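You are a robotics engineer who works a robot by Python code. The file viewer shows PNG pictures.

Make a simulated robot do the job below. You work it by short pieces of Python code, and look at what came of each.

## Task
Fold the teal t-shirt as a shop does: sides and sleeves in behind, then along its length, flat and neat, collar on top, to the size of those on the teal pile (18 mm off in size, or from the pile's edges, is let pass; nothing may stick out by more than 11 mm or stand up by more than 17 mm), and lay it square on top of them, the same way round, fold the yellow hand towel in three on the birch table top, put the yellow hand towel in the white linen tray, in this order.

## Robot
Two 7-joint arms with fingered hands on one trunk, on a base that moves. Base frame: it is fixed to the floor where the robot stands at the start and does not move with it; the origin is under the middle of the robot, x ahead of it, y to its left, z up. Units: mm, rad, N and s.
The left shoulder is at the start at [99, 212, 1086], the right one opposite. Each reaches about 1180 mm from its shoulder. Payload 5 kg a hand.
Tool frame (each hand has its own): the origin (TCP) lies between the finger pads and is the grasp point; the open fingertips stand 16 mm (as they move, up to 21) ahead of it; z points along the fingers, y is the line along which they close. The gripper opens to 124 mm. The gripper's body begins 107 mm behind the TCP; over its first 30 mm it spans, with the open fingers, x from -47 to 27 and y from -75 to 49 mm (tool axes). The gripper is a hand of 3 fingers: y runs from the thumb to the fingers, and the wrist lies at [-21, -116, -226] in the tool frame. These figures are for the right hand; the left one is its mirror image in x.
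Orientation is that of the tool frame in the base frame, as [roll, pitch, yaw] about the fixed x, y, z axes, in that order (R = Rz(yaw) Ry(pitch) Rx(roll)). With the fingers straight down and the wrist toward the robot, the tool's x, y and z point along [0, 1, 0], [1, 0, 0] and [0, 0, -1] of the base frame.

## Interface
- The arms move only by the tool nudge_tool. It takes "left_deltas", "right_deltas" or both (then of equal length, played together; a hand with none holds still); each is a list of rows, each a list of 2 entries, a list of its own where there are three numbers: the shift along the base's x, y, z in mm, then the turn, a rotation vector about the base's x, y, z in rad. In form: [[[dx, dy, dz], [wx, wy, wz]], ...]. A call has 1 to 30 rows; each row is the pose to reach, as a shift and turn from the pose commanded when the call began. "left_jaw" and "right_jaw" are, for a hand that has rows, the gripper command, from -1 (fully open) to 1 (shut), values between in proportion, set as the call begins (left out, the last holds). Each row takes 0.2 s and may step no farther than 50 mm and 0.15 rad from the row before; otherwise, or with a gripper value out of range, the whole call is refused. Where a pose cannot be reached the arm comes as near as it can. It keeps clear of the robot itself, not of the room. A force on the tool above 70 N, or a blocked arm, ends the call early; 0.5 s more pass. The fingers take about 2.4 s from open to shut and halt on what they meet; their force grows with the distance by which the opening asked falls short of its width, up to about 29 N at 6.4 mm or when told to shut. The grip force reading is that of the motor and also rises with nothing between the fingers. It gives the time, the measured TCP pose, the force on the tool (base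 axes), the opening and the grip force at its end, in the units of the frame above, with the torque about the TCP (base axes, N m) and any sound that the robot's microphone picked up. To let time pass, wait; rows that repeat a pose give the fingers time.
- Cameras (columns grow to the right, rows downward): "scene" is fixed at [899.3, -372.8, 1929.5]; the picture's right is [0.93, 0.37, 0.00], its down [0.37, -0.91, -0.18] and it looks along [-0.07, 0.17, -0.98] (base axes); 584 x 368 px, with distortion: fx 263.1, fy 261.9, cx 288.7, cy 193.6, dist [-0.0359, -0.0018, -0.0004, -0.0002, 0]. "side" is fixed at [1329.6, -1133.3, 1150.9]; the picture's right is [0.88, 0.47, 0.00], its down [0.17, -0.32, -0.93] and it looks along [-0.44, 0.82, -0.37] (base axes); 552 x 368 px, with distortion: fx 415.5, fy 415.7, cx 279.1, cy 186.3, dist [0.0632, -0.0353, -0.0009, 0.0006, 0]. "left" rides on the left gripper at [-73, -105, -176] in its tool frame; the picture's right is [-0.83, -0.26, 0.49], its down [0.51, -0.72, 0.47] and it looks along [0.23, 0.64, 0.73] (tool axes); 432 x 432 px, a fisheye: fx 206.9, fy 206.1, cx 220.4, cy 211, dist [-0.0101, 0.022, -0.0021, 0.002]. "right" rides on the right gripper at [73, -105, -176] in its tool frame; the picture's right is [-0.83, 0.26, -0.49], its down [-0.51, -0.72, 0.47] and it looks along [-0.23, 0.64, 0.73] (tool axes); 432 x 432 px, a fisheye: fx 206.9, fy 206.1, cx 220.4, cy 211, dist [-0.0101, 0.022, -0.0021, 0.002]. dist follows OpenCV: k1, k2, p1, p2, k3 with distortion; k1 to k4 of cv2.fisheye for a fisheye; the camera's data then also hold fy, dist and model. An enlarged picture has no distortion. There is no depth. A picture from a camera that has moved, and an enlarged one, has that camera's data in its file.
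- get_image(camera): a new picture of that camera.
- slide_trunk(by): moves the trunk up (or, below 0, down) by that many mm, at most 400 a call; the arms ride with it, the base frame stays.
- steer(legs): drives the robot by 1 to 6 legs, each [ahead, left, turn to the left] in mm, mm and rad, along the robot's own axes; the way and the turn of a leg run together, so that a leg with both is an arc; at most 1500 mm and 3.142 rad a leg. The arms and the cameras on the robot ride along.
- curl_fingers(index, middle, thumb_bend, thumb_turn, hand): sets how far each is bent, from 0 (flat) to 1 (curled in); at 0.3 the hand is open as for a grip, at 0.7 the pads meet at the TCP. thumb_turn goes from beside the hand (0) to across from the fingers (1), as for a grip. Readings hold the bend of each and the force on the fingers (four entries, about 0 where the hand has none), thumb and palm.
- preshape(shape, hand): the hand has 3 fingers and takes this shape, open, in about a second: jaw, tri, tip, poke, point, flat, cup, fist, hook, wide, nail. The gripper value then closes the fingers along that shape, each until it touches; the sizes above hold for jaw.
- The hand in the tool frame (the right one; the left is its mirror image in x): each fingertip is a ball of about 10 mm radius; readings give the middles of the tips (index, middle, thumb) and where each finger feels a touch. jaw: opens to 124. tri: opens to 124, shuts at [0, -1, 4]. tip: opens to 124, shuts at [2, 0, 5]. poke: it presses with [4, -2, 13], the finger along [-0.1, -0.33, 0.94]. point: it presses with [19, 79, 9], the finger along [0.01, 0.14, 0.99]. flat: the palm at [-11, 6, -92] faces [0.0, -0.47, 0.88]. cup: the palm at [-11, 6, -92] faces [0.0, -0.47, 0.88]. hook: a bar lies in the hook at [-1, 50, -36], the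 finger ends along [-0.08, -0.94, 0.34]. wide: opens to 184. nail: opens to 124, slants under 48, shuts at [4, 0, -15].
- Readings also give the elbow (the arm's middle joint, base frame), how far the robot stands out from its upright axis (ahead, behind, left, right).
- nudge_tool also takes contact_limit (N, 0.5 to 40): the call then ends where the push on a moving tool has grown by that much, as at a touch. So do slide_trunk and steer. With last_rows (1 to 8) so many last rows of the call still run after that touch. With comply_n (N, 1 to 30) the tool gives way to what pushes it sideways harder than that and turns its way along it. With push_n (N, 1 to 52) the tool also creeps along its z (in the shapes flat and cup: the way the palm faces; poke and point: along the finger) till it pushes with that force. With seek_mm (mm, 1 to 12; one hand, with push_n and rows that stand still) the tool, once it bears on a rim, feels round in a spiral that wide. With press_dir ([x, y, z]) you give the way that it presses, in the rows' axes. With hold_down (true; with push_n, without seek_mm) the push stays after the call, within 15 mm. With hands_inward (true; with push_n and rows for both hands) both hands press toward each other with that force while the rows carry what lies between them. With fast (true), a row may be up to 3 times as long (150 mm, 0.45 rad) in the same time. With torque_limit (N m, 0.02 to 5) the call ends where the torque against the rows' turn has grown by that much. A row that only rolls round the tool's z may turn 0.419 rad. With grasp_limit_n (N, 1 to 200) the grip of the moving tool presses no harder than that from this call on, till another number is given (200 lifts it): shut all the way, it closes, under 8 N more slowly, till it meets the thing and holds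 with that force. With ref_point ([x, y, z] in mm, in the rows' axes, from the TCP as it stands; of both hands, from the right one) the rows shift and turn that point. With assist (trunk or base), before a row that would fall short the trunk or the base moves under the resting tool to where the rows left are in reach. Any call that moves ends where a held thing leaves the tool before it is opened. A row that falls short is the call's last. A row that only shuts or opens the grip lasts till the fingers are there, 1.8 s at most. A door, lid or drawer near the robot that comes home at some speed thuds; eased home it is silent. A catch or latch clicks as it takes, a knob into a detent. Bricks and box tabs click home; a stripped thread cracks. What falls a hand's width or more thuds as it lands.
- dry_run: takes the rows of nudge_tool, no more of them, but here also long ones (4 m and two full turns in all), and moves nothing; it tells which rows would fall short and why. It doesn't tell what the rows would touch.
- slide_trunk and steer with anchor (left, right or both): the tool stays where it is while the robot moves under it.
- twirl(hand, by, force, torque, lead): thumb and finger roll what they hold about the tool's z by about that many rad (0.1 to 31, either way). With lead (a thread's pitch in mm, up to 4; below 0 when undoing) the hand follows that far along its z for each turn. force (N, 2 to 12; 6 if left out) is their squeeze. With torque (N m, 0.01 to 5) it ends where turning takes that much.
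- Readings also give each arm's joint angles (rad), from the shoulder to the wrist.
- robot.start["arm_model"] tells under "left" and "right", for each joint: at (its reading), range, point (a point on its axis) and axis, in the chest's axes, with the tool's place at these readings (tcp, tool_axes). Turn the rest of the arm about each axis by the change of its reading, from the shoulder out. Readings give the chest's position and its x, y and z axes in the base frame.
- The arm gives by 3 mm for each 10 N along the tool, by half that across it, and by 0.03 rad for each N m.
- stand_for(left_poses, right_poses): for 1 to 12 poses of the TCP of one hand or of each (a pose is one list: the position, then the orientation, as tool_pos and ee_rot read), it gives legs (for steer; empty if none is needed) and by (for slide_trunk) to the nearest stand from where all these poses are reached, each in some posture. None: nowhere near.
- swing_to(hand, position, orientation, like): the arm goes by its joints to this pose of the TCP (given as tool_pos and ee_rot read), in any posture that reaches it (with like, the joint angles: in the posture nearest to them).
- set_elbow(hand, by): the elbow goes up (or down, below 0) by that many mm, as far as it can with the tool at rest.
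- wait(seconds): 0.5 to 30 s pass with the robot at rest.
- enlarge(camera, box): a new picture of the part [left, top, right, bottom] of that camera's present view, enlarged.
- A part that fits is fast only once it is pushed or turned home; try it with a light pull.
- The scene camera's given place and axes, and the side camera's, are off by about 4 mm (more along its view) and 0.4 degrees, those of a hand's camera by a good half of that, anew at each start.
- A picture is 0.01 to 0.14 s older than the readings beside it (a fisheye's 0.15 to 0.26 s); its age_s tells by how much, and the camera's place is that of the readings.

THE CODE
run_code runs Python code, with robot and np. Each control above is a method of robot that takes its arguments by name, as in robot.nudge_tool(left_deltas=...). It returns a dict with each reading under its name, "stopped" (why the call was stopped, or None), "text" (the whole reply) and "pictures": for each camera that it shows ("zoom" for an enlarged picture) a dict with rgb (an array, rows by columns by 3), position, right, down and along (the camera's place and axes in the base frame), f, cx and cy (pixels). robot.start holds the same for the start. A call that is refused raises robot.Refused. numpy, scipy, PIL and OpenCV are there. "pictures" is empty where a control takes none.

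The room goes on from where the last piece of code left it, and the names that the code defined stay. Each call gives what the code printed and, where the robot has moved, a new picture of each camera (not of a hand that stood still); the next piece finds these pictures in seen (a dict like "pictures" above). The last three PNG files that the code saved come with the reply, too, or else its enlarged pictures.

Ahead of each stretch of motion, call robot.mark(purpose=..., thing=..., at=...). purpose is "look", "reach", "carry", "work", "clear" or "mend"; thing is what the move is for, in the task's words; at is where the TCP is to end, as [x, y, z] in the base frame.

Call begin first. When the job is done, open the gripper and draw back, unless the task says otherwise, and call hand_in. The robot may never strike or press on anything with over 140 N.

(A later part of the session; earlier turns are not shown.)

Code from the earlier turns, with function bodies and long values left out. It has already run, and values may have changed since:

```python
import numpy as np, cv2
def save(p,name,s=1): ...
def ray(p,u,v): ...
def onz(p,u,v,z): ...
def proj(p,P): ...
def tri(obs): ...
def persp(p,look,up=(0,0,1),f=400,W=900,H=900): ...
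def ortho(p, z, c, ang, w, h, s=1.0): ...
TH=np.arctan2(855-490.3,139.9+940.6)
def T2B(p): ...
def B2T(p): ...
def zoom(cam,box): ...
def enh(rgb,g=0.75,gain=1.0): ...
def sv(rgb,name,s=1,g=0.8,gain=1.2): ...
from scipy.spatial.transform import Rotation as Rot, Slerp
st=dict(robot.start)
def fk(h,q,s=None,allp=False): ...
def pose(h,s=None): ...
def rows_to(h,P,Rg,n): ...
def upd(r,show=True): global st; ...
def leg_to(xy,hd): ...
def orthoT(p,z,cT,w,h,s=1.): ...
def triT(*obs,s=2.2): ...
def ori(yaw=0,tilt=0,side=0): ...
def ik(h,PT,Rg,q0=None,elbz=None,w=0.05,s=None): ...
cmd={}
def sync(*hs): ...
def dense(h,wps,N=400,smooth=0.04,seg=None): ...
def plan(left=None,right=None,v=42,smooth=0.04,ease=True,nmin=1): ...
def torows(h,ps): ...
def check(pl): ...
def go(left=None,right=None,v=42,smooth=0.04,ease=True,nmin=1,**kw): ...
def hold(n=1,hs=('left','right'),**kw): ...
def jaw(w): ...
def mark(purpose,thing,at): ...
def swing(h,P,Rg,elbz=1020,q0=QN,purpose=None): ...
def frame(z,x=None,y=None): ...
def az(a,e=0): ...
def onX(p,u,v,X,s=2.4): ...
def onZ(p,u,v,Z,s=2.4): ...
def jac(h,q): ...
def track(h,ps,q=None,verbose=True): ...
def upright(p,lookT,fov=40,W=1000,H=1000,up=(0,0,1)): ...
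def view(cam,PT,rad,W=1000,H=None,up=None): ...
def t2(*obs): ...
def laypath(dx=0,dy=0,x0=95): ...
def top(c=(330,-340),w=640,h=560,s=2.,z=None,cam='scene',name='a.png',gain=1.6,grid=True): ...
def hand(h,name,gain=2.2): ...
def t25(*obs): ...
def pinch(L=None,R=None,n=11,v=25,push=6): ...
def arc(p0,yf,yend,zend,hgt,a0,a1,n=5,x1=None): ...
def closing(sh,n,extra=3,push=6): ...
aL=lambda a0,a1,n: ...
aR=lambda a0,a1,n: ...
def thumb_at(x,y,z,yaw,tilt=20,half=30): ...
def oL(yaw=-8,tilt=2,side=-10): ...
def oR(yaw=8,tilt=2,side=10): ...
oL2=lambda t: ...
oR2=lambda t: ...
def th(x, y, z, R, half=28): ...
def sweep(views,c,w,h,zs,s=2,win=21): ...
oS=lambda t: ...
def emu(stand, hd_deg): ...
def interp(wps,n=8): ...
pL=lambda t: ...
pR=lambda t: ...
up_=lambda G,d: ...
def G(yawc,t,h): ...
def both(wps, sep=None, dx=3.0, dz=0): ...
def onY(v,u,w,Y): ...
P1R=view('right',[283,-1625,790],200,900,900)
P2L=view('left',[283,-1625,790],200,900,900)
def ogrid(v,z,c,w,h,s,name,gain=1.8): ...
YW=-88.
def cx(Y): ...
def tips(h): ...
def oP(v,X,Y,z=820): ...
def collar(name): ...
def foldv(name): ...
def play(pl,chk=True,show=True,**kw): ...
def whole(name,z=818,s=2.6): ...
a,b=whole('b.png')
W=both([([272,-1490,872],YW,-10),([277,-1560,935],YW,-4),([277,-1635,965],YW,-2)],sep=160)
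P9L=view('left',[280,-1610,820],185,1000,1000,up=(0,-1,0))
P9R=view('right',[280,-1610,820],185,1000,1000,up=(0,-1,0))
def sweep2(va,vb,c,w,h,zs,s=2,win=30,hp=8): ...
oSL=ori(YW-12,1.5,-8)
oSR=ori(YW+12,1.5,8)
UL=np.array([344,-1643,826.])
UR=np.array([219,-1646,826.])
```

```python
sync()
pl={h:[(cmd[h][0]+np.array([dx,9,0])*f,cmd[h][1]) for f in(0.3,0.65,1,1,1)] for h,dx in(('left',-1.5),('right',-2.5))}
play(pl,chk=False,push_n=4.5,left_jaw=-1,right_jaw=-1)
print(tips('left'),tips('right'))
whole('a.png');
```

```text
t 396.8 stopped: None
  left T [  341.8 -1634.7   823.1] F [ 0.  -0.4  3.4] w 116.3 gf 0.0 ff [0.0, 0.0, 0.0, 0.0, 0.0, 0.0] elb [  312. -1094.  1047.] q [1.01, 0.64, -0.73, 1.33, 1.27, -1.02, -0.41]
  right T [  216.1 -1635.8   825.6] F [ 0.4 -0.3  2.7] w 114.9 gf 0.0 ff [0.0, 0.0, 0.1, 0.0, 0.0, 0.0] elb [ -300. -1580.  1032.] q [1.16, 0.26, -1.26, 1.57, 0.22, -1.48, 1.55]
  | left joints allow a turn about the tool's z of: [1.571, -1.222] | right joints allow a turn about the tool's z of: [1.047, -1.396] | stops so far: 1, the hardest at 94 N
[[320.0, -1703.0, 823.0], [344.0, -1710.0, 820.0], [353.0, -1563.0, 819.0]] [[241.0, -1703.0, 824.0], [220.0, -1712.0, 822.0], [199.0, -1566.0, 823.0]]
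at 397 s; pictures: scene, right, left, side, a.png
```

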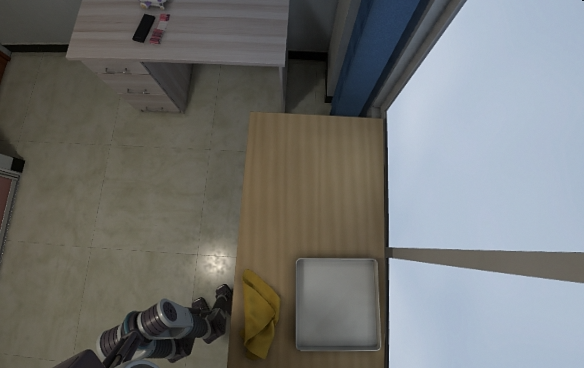

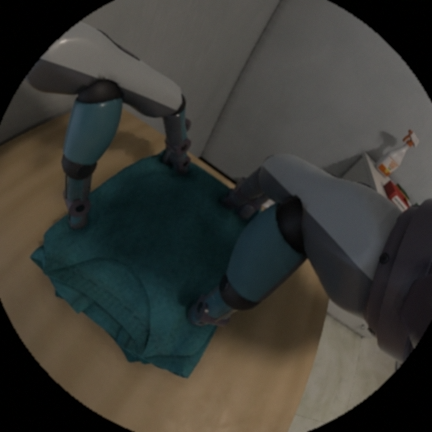

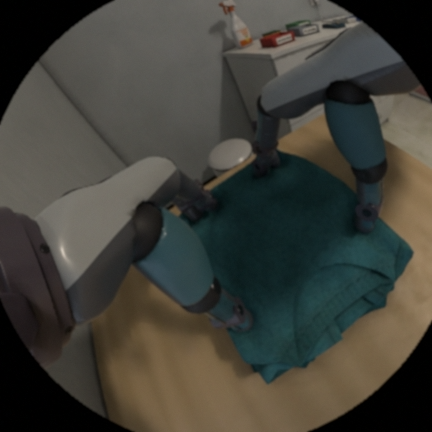

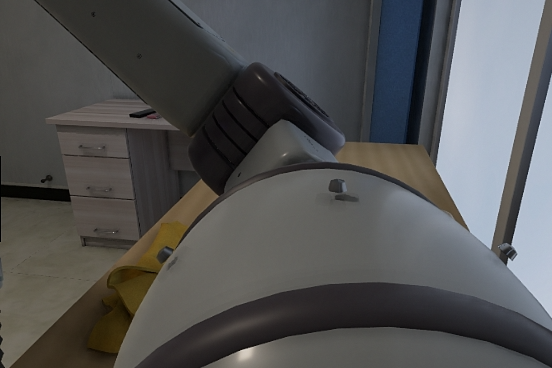

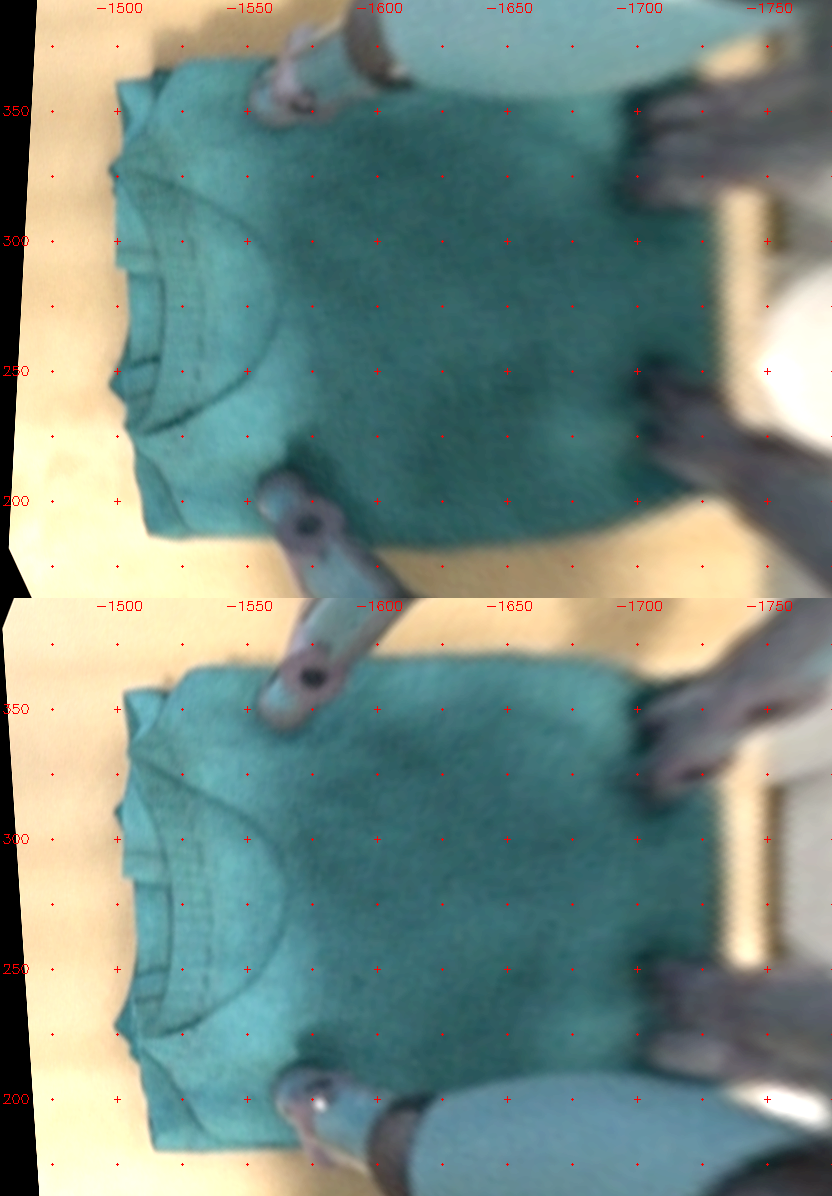

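```python
sync()
def rot_about(h,pt_tool,dR):
    P,R_=cmd[h];M=Rot.from_euler('z',-TH)*R_;w=P+M.apply(pt_tool);R2=dR*R_;M2=Rot.from_euler('z',-TH)*R2
    return w-M2.apply(pt_tool),R2
W={}
for h,yw,sd in(('left',-12,-8),('right',12,8)):
    R2=ori(YW+yw,13,sd);dR=R2*cmd[h][1].inv();P2,R2=rot_about(h,[0,-74,19],dR);W[h]=[(P2,R2)]
go(**W,v=18,show=False)
hold(2,push_n=2.2,show=False);print([(B2T(pose(h)[0]).round(1).tolist(),st[h+'_force']) for h in('left','right')],tips('left'),tips('right'))
sync()
pl={h:[(cmd[h][0]+np.array([dx,13,0])*k/5,cmd[h][1]) for k in range(1,6)] for h,dx in(('left',-2),('right',-3))}
play(pl,chk=False,push_n=2.2)
print(tips('left'),tips('right'))
a,b=whole('a.png');
```

```text
[([342.1, -1629.6, 835.6], [0.3, 0.0, 2.2]), ([215.6, -1631.6, 838.2], [-0.9, -0.4, 0.5])] [[321.0, -1696.0, 849.0], [344.0, -1702.0, 844.0], [352.0, -1565.0, 818.0]] [[240.0, -1697.0, 850.0], [218.0, -1704.0, 847.0], [201.0, -1568.0, 822.0]]
t 403.7 stopped: None
  left T [  340.4 -1616.1   834. ] F [ 1.  -2.1  2.1] w 110.5 gf 0.1 ff [0.0, 0.0, 0.1, 0.1, 0.0, 0.1] elb [  309. -1039.  1028.] q [0.88, 0.7, -0.63, 1.43, 1.38, -0.88, -0.53]
  right T [  213.4 -1619.2   836. ] F [ 1.8 -2.5  3.8] w 113.3 gf 0.1 ff [0.1, 0.0, 0.1, 0.1, 0.0, 0.0] elb [ -309. -1576.  1023.] q [1.13, 0.26, -1.33, 1.66, 0.0, -1.52, 1.63]
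  | left joints allow a turn about the tool's z of: [2.443, -1.396] | right joints allow a turn about the tool's z of: [1.396, -1.745] | stops so far: 1, the hardest at 94 N
[[319.0, -1683.0, 848.0], [342.0, -1689.0, 842.0], [351.0, -1554.0, 818.0]] [[238.0, -1685.0, 848.0], [215.0, -1692.0, 845.0], [200.0, -1559.0, 819.0]]
at 404 s; pictures: scene, right, left, side, a.png
```

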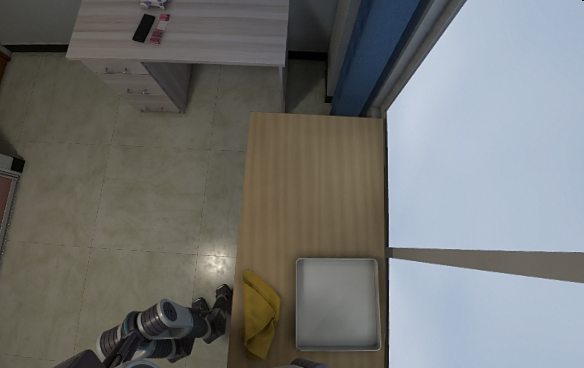

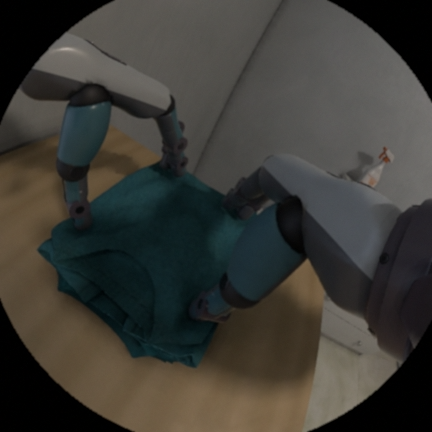

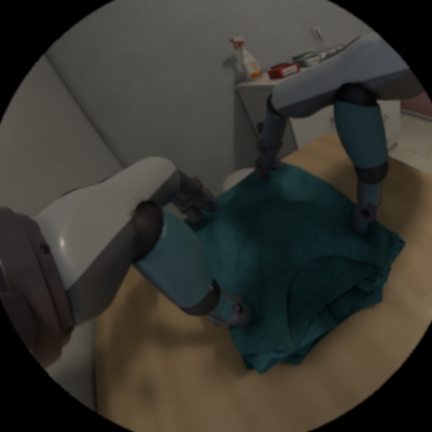

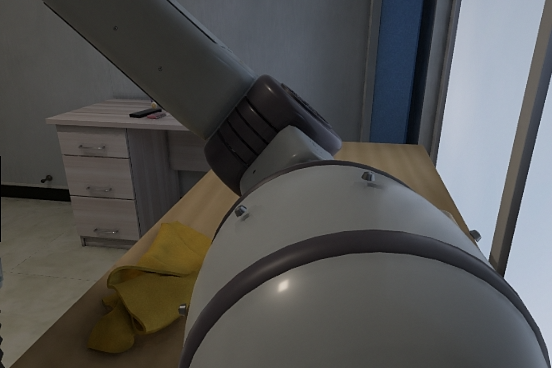

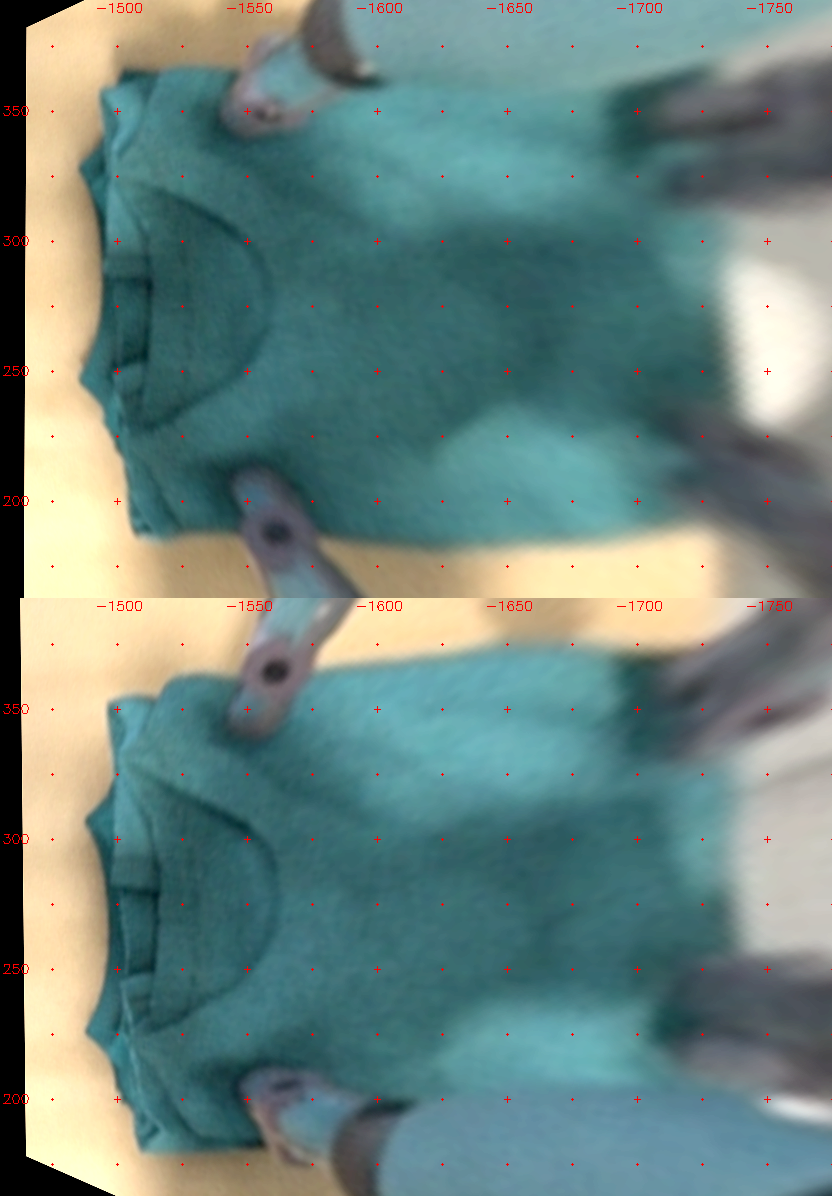

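```python
sync()
iL=lambda t:ori(YW-12,t,-9);iR=lambda t:ori(YW+12,t,9)
def thc(x,y,zc,R,half):
    M=Rot.from_euler('z',-TH)*R;return (np.array([x,y,zc],float)-M.apply([0,-half,3.5]),R)
IL=thc(344,-1588,819.5,iL(4.5),36);IR=thc(218,-1590,820.5,iR(4.5),36)
mark('work','teal t-shirt',IL[0])
go(left=[(cmd['left'][0]+[0,0,18],cmd['left'][1]),up_(IL,26),IL],right=[(cmd['right'][0]+[0,0,18],cmd['right'][1]),up_(IR,26),IR],v=12,left_jaw=jaw(52),right_jaw=jaw(52))
print(tips('left'),tips('right'))
w0=52
for w in(76,100,122):
    hf=w/2+10;t=4.5-2.2*(w-52)/70
    L_=thc(344,-1588,819.5,iL(t),hf);R_=thc(218,-1590,820.5,iR(t),hf)
    play({h:[(cmd[h][0]+(g[0]-cmd[h][0])*f,g[1]) for f in(0.5,1)] for h,g in(('left',L_),('right',R_))},chk=False,show=False,left_jaw=jaw(w),right_jaw=jaw(w))
    print(w,st['left_force'],st['right_force'],tips('left'),tips('right'))
a,b=whole('a.png');
```

```text
t 406.6 stopped: None
  left T [  338.5 -1623.5   826.2] F [-0.7 -2.5  3.1] w 51.5 gf 0.0 ff [0.0, 0.0, 0.1, 0.0, 0.0, 0.1] elb [  311. -1070.  1038.] q [0.96, 0.67, -0.69, 1.38, 1.31, -0.99, -0.43]
  right T [  226.6 -1623.4   827.8] F [-0.7 -0.9  1.7] w 42.8 gf 3.0 ff [0.0, 0.1, 0.1, 0.0, 0.0, 0.1] elb [ -299. -1569.  1023.] q [1.13, 0.24, -1.27, 1.59, 0.13, -1.48, 1.58]
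  | left joints allow a turn about the tool's z of: [2.443, -1.222] | right joints allow a turn about the tool's z of: [1.047, -1.396] | stops so far: 1, the hardest at 94 N
[[324.0, -1656.0, 825.0], [346.0, -1662.0, 822.0], [344.0, -1589.0, 820.0]] [[241.0, -1648.0, 828.0], [220.0, -1658.0, 824.0], [222.0, -1597.0, 825.0]]
76 [-0.2, -3.0, 3.7] [1.0, -0.6, 6.0] [[319.0, -1682.0, 827.0], [341.0, -1691.0, 823.0], [344.0, -1584.0, 819.0]] [[247.0, -1682.0, 828.0], [225.0, -1687.0, 824.0], [217.0, -1590.0, 820.0]]
100 [-0.6, 0.1, 1.9] [1.1, -1.2, 3.6] [[315.0, -1705.0, 827.0], [337.0, -1708.0, 823.0], [342.0, -1583.0, 820.0]] [[255.0, -1706.0, 826.0], [232.0, -1716.0, 824.0], [216.0, -1584.0, 820.0]]
122 [-0.9, 2.2, 1.9] [0.0, 0.1, 1.4] [[312.0, -1725.0, 825.0], [334.0, -1727.0, 820.0], [345.0, -1586.0, 819.0]] [[261.0, -1727.0, 827.0], [237.0, -1733.0, 821.0], [218.0, -1590.0, 821.0]]
at 410 s; pictures: scene, right, left, side, a.png
```

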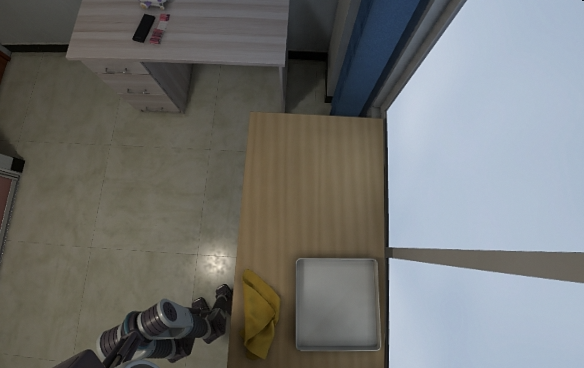

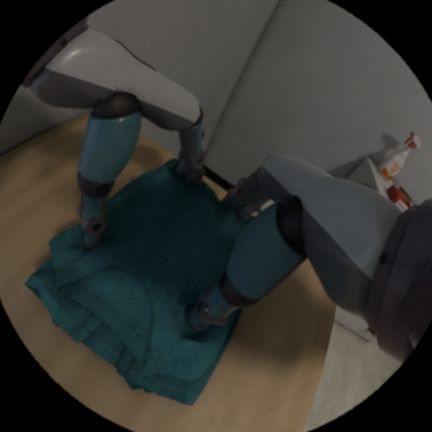

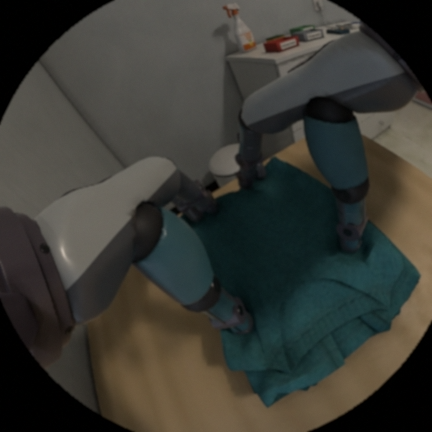

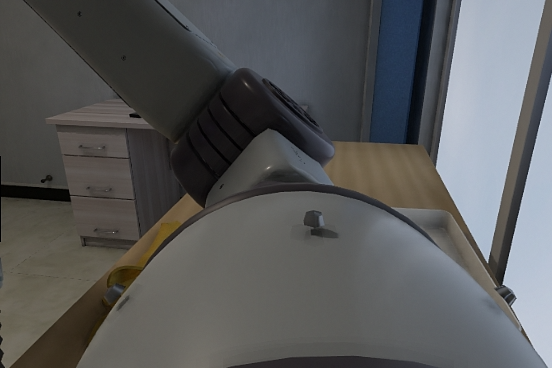

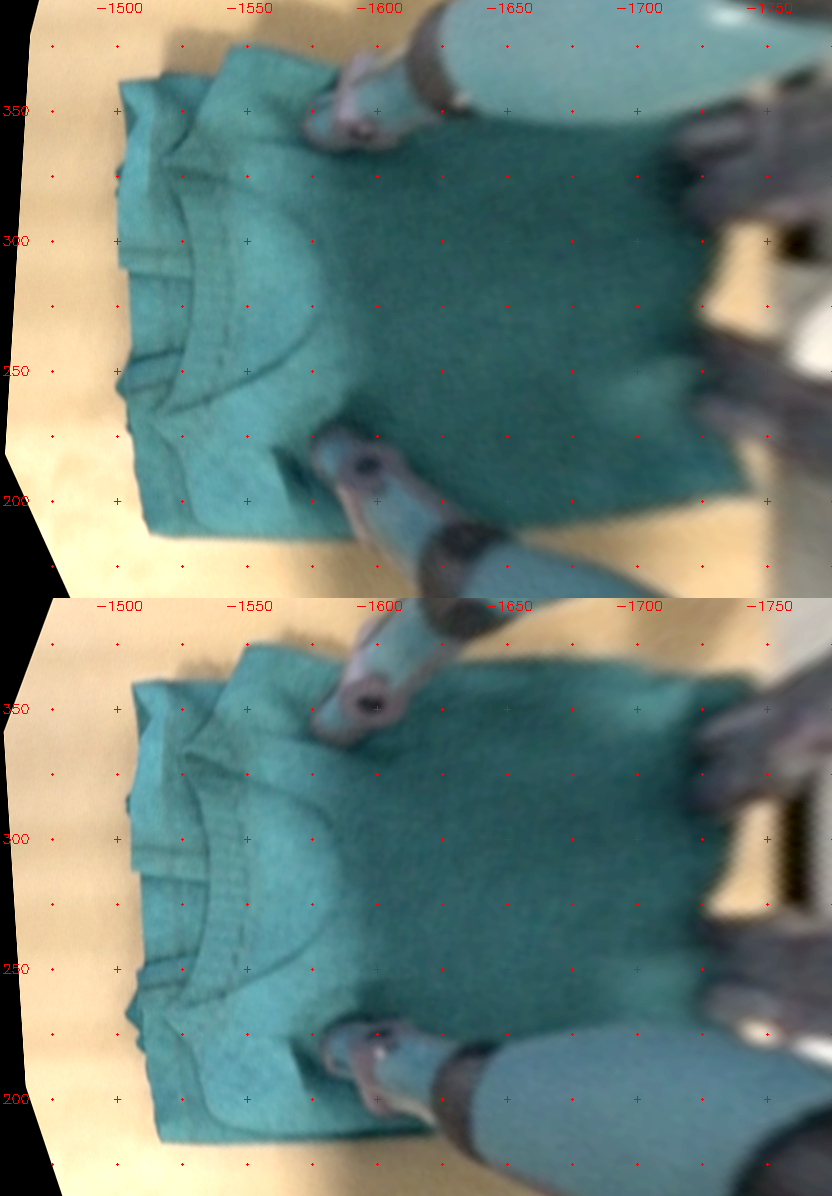

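```python
sync()
go(left=[(cmd['left'][0]+[0,0,35],cmd['left'][1])],right=[(cmd['right'][0]+[0,0,35],cmd['right'][1])],v=12,show=False)
a1,b1=whole(None or 'c.png')
mark('mend','teal t-shirt',[275,-1520,880])
r=go(left=[([342,-1590,885],ori(YW-12,6,-8)),([338,-1530,888],ori(YW-12,14,-8))],right=[([221,-1590,885],ori(YW+12,6,8)),([217,-1532,888],ori(YW+12,14,8))],v=24,left_jaw=jaw(30),right_jaw=jaw(30))
A18=view('left',[278,-1530,815],115,1100,800);sv(A18['rgb'],'a.png',1,gain=2.8)
B18=view('right',[278,-1530,815],115,1100,800);sv(B18['rgb'],'b.png',1,gain=2.8)
```

```text
t 415.5 stopped: None
  left T [  336.2 -1529.2   888.8] F [-0.4 -1.  -0.1] w 30.4 gf 0.2 ff [0.1, 0.0, 0.0, 0.1, 0.0, 0.0] elb [ 326. -942. 1061.] q [0.74, 0.9, -0.54, 1.7, 1.45, -0.85, -0.44]
  right T [  215.8 -1531.4   888.2] F [-0.4  0.   0.2] w 30.0 gf 0.1 ff [0.0, 0.0, 0.1, 0.0, 0.0, 0.0] elb [ -279. -1558.  1020.] q [1.14, 0.19, -1.38, 1.81, -0.04, -1.74, 1.66]
  | left joints allow a turn about the tool's z of: [2.793, -1.396] | right joints allow a turn about the tool's z of: [1.047, -1.92] | stops so far: 1, the hardest at 94 N
at 415 s; pictures: scene, right, left, side, c.png, a.png, b.png
```

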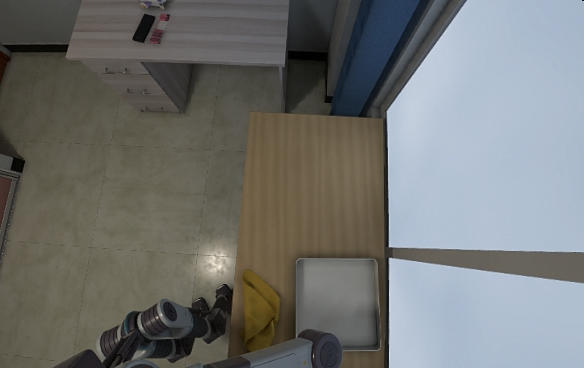

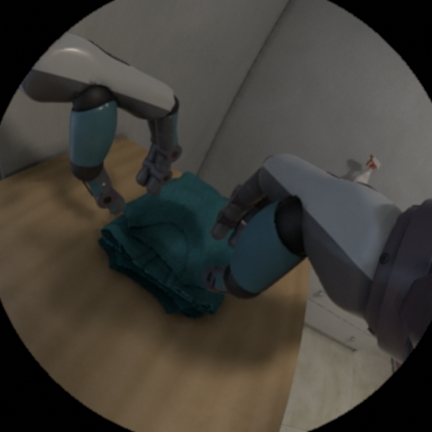

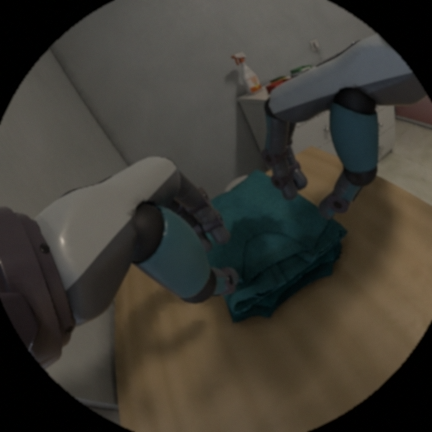

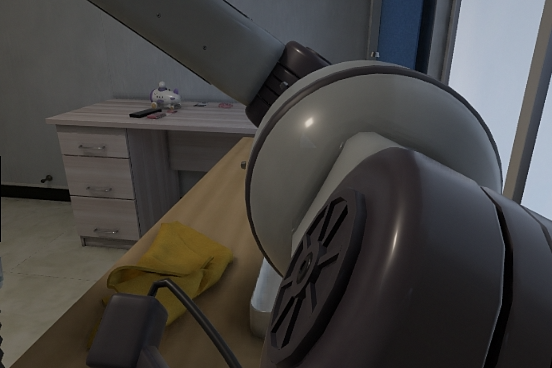

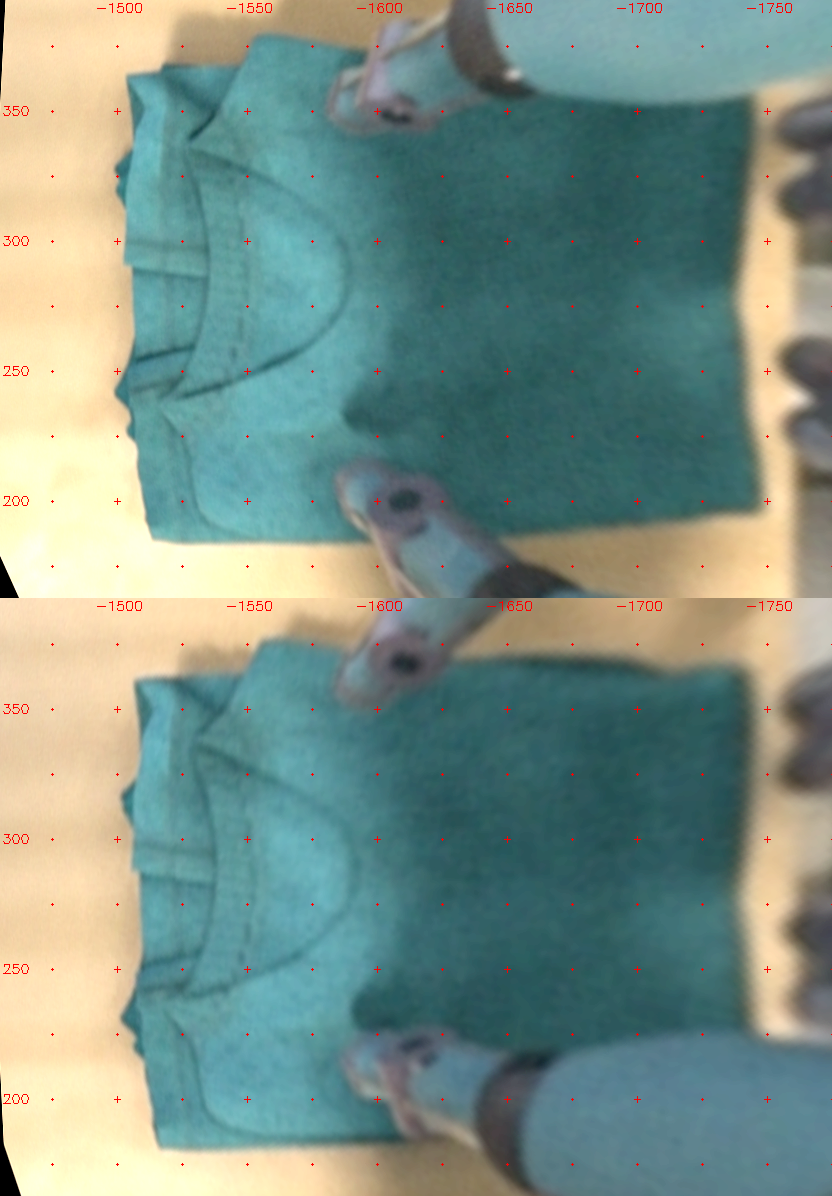

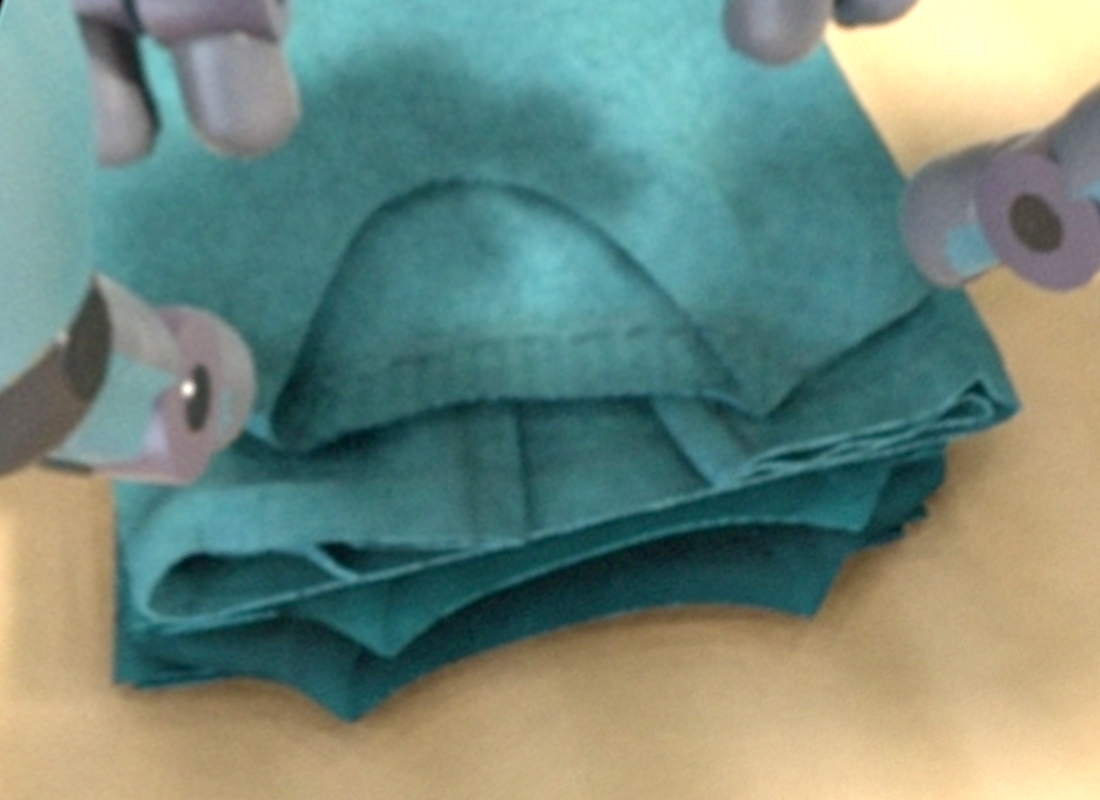

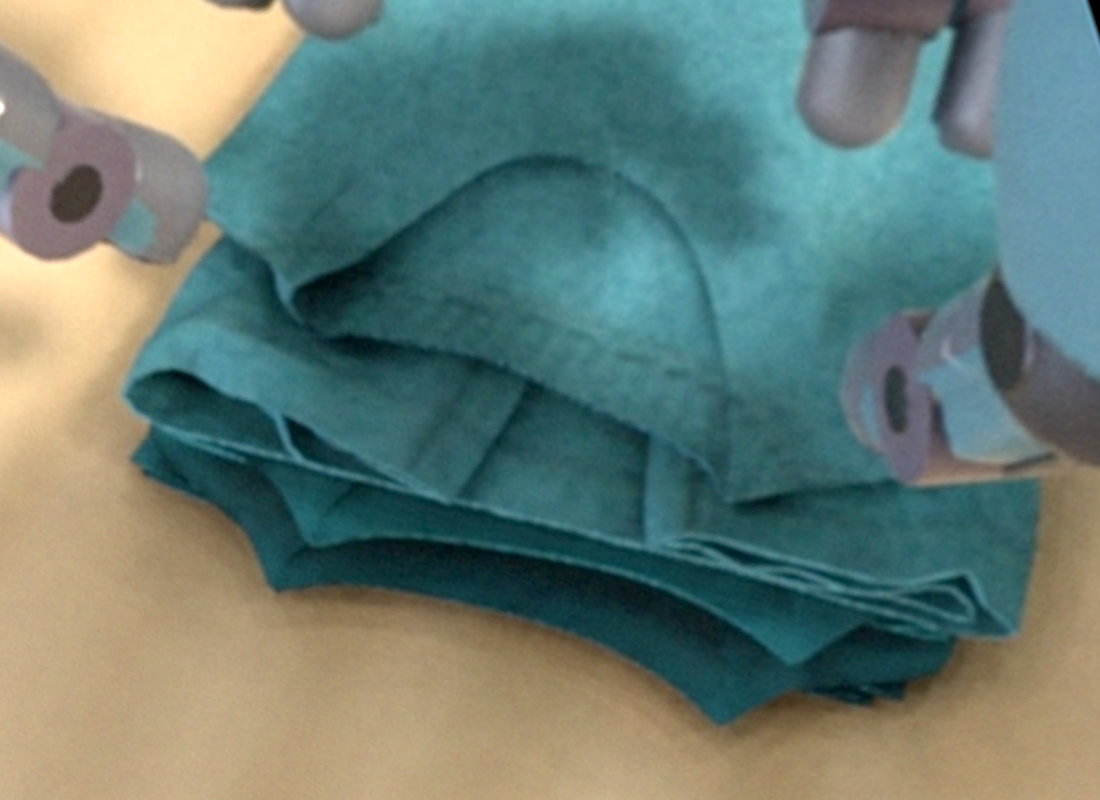

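```python
for k,pa,pb,oa,ob in(('far tip',(268,420),(288,293),(338,-1527),(337,-1531)),('near tip',(765,413),(732,500),(238,-1517),(236,-1521)),('far flap corner',(527,540),(452,498),(291,-1503),(289,-1506)),('near flap corner',(720,485),(648,543),(253,-1507),(249,-1510)),('hem near corner',(1018,410),(1018,635),(185,-1513),(182,-1516)),('hem far corner',(148,612),(125,395),(364,-1504),(361,-1507)),('scoop',(462,180),(552,157),(288,-1589),(288,-1593))):
    print(k,t2((A18,*pa),(B18,*pb),oP(a1,*oa,818),oP(b1,*ob,818)))
print('pile top near tip',t2((A18,860,528),(B18,793,662),(P2L,243,713),(P1R,553,657)))
print('far shoulder',t2((B18,205,165),oP(a1,379,-1553,818),oP(b1,376,-1557,818)))
```

```text
far tip (array([  335.1, -1529.6,   828. ]), [0.4, 0.7, 2.6, 2.5])
near tip (array([  235.7, -1518.4,   813.2]), [1.4, 0.8, 2.0, 2.2])
far flap corner (array([  290.2, -1503.1,   809.6]), [1.4, 1.0, 1.4, 1.7])
near flap corner (array([  249.2, -1506.9,   807.7]), [1.8, 1.0, 1.8, 1.8])
hem near corner (array([  176.4, -1512.8,   802.1]), [0.6, 0.7, 1.6, 1.7])
hem far corner (array([  364.8, -1504.4,   810.9]), [1.7, 1.3, 1.7, 1.6])
scoop (array([  289. , -1587.2,   827.1]), [4.4, 6.9, 0.3, 4.3])
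pile top near tip (array([  216.5, -1496.5,   793.6]), [1.1, 1.6, 1.4, 0.9])
far shoulder (array([  370.3, -1554.8,   831.2]), [3.4, 5.1, 1.8])
at 415 s; pictures: none, as the robot has not moved
```

```python
nL=lambda t:ori(YW-20,t,-7);nR=lambda t:ori(YW+20,t,7)
NL=thc(338,-1516,821,nL(3),25);NR=thc(225,-1512,816,nR(5),28)
print(NL[0].round(),NR[0].round())
mark('mend','teal t-shirt',NL[0])
go(left=[up_(NL,30),up_(NL,12),NL],right=[up_(NR,32),up_(NR,12),NR],v=12,right_jaw=jaw(36))
print(tips('left'),tips('right'))
A18=view('left',[245,-1525,815],75,1000,800);sv(A18['rgb'],'a.png',1,gain=2.8)
B18=view('right',[320,-1525,815],75,1000,800);sv(B18['rgb'],'b.png',1,gain=2.8)
```

```text
[  331. -1540.   826.] [  235. -1538.   822.]
t 418.3 stopped: None
  left T [  331.4 -1539.7   826.2] F [ 0.5 -0.2  1.9] w 29.5 gf 0.1 ff [0.0, 0.0, 0.1, 0.0, 0.0, 0.1] elb [  322. -1000.  1049.] q [0.86, 0.8, -0.66, 1.54, 1.4, -1.03, -0.55]
  right T [  235.8 -1536.8   822.6] F [-0.1 -1.4  4.3] w 34.0 gf 0.0 ff [0.0, 0.0, 0.2, 0.0, 0.0, 0.1] elb [ -286. -1558.  1013.] q [1.13, 0.2, -1.36, 1.68, 0.12, -1.52, 1.56]
  | left joints allow a turn about the tool's z of: [2.618, -1.222] | right joints allow a turn about the tool's z of: [0.873, -1.571] | stops so far: 1, the hardest at 94 N
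[[315.0, -1561.0, 824.0], [338.0, -1568.0, 821.0], [338.0, -1515.0, 821.0]] [[254.0, -1559.0, 821.0], [233.0, -1569.0, 819.0], [225.0, -1510.0, 816.0]]
at 418 s; pictures: scene, right, left, side, a.png, b.png
```

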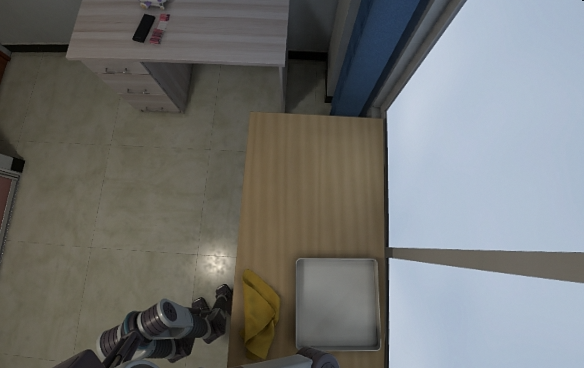

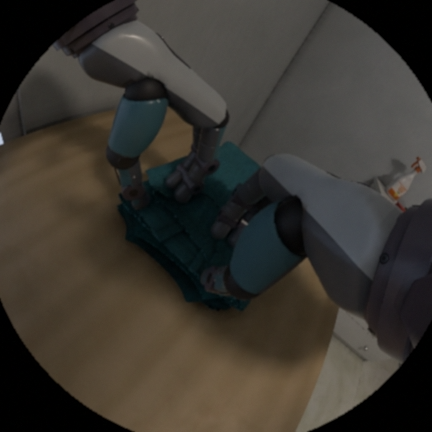

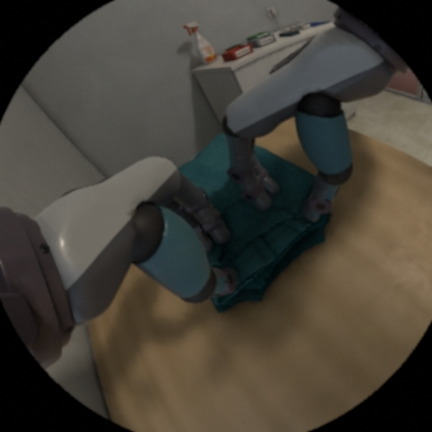

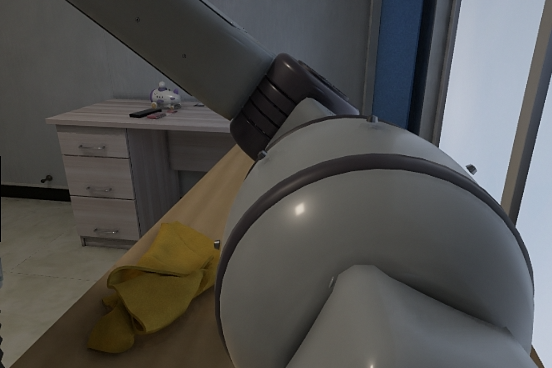

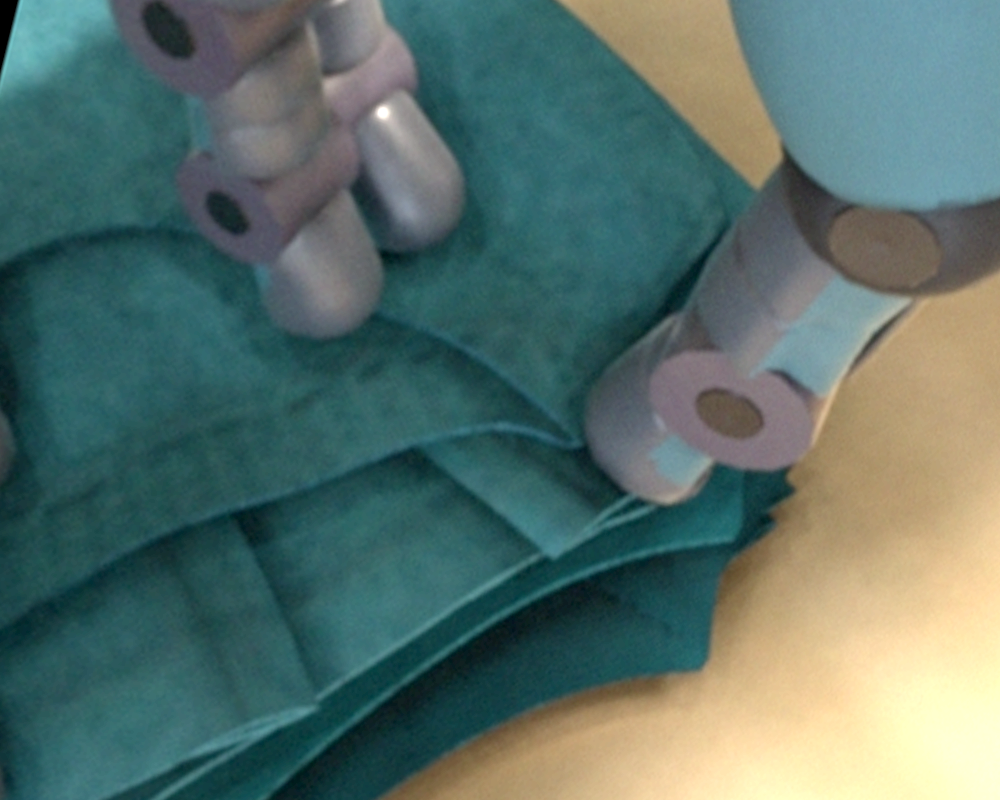

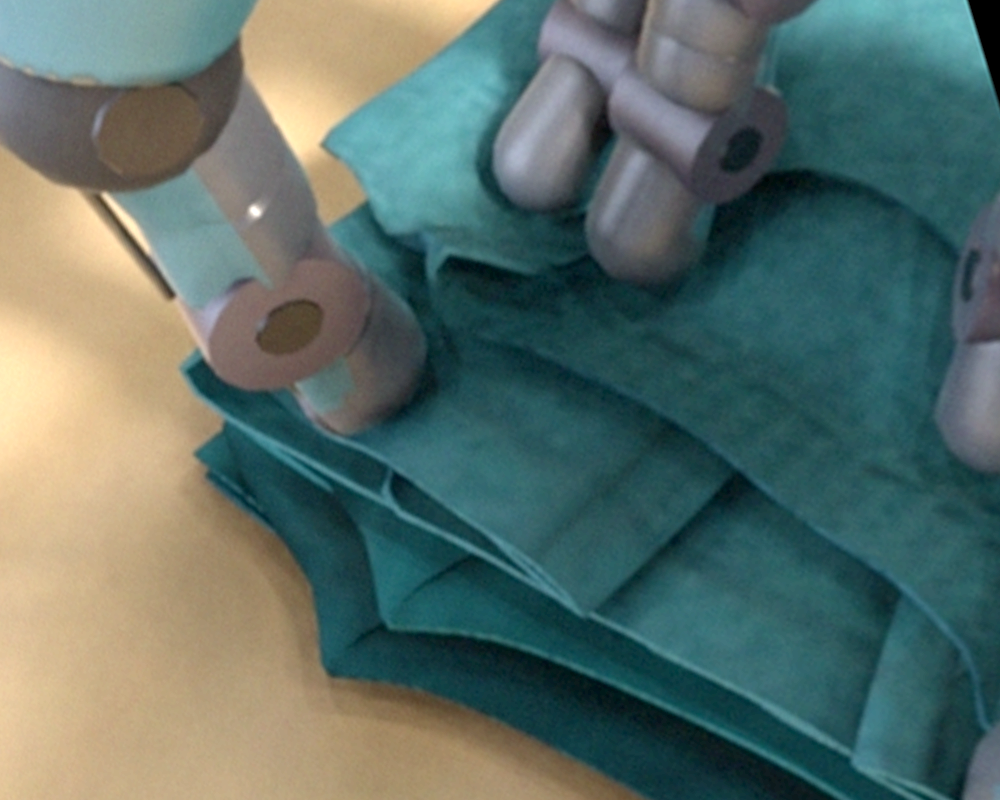

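```python
a0=np.array(NL[0]);b0=np.array(NR[0])
fr=(0.2,0.45,0.7,0.9,1,1,1,1,1)
dl=np.r_[-az(YW-20)[:2]*11,0];dr=np.r_[-az(YW+20)[:2]*16,0]
play({'left':[(a0+dl*f+[0,0,1],NL[1]) for f in fr],'right':[(b0+dr*f+[0,0,2],NR[1]) for f in fr]},chk=False,left_jaw=1,right_jaw=1,grasp_limit_n=14)
print(st['left_fingertips'],st['right_fingertips'])
assert st['left_gripper_width']<8 and st['right_gripper_width']<8
go(left=[(a0+dl+[-2,3,15],nL(6))],right=[(b0+dr+[0,2,16],nR(8))],v=6)
A18=view('left',[245,-1520,820],75,1000,800);sv(A18['rgb'],'a.png',1,gain=2.8)
B18=view('right',[320,-1520,820],75,1000,800);sv(B18['rgb'],'b.png',1,gain=2.8)
```

```text
t 420.7 stopped: None
  left T [  333.5 -1530.2   827.6] F [0.7 0.3 2.3] w 0.1 gf 14.2 ff [0.0, 0.1, 0.1, 0.0, 0.1, 0.0] elb [ 326. -990. 1052.] q [0.84, 0.82, -0.65, 1.55, 1.41, -1.02, -0.56]
  right T [  229.9 -1522.5   823.9] F [ 0.2 -0.7  1.6] w 0.2 gf 14.0 ff [0.1, 0.0, 0.1, 0.0, 0.0, 0.0] elb [ -286. -1557.  1010.] q [1.12, 0.2, -1.37, 1.71, 0.11, -1.55, 1.57]
  | left joints allow a turn about the tool's z of: [2.618, -1.222] | right joints allow a turn about the tool's z of: [0.873, -1.571] | stops so far: 1, the hardest at 94 N
[[-9.3, 4.0, 5.3], [15.8, 2.0, 4.6], [0.3, -8.9, 3.4]] [[7.8, 3.0, 4.8], [-14.5, 6.3, 5.5], [-1.6, -7.1, 3.7]]
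t 422.1 stopped: None
  left T [  332.6 -1527.8   839.5] F [0.4 0.1 0.7] w 0.1 gf 14.3 ff [0.0, 0.0, 0.0, 0.0, 0.0, 0.0] elb [ 327. -976. 1054.] q [0.82, 0.84, -0.62, 1.58, 1.44, -1.0, -0.57]
  right T [  227.3 -1521.7   839.4] F [0.2 0.  0. ] w 0.2 gf 14.3 ff [0.0, 0.0, 0.1, 0.1, 0.0, 0.1] elb [ -285. -1557.  1010.] q [1.12, 0.21, -1.38, 1.74, 0.06, -1.57, 1.58]
  | left joints allow a turn about the tool's z of: [2.618, -1.396] | right joints allow a turn about the tool's z of: [1.222, -1.571] | stops so far: 1, the hardest at 94 N
at 422 s; pictures: scene, right, left, side, a.png, b.png
```

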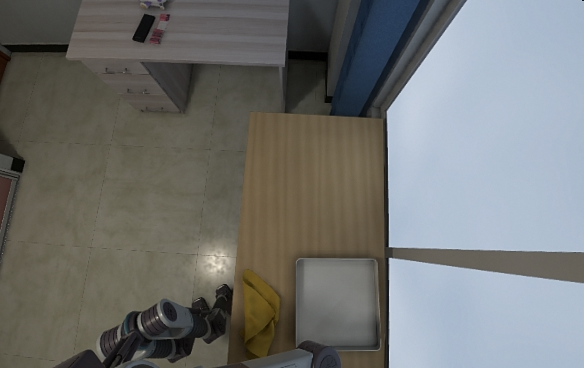

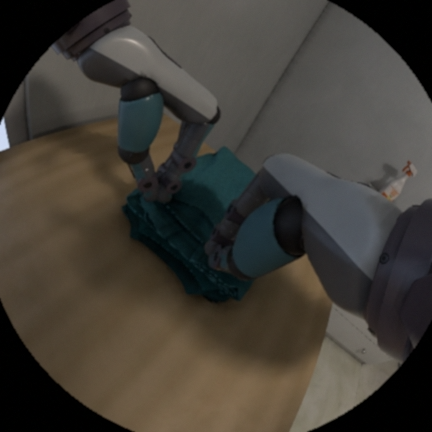

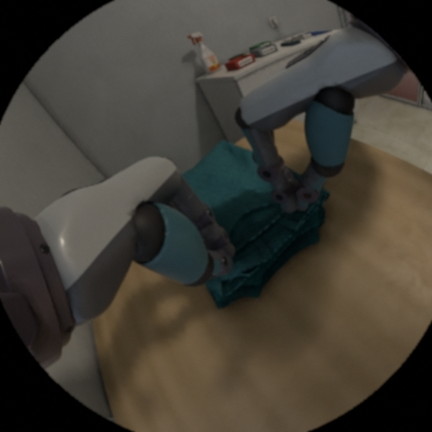

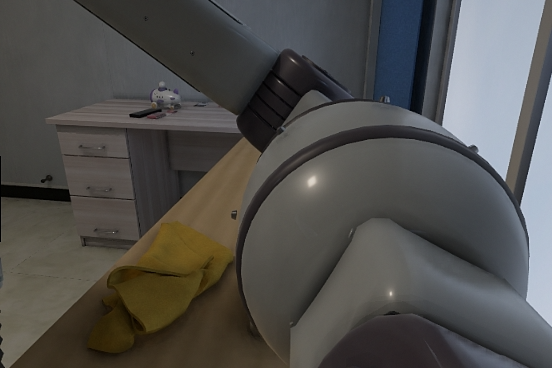

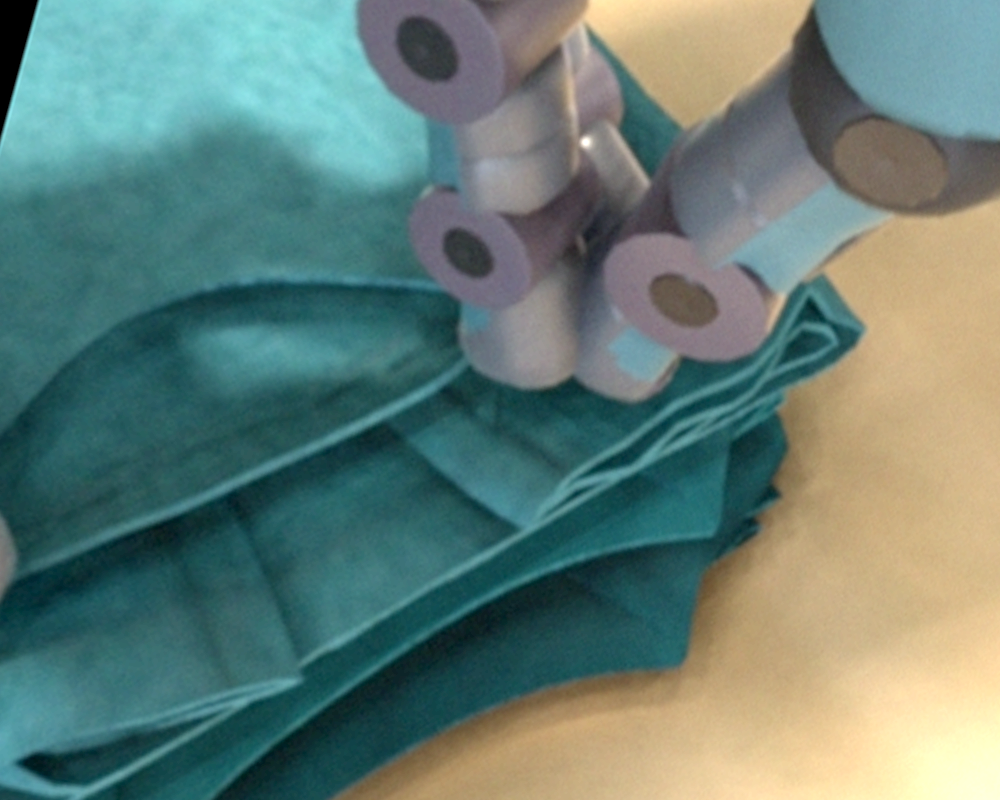

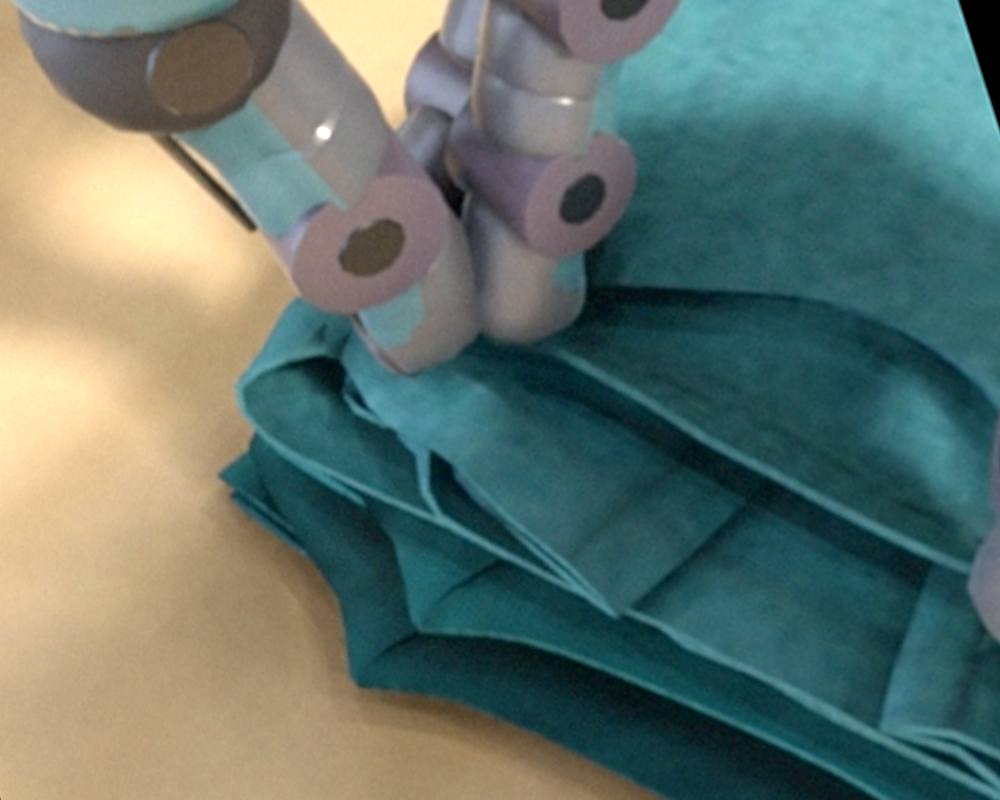

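```python
print(pose('left'),pose('right'))
print(tips('left'),tips('right'))
```

```text
(array([ 1294.2, -1200.7,   839.5]), Rotation.from_matrix(array([[ 1. ,  0. , -0.1],
                            [-0. , -1. , -0.1],
                            [-0.1,  0.1, -1. ]]))) (array([ 1192.5, -1228.6,   839.4]), Rotation.from_matrix(array([[ 0.7,  0.6,  0.2],
                            [ 0.7, -0.7, -0. ],
                            [ 0.1,  0.1, -1. ]])))
[[324.0, -1530.0, 836.0], [346.0, -1535.0, 833.0], [334.0, -1520.0, 834.0]] [[236.0, -1522.0, 836.0], [215.0, -1533.0, 833.0], [225.0, -1517.0, 836.0]]
at 422 s; pictures: none, as the robot has not moved
```

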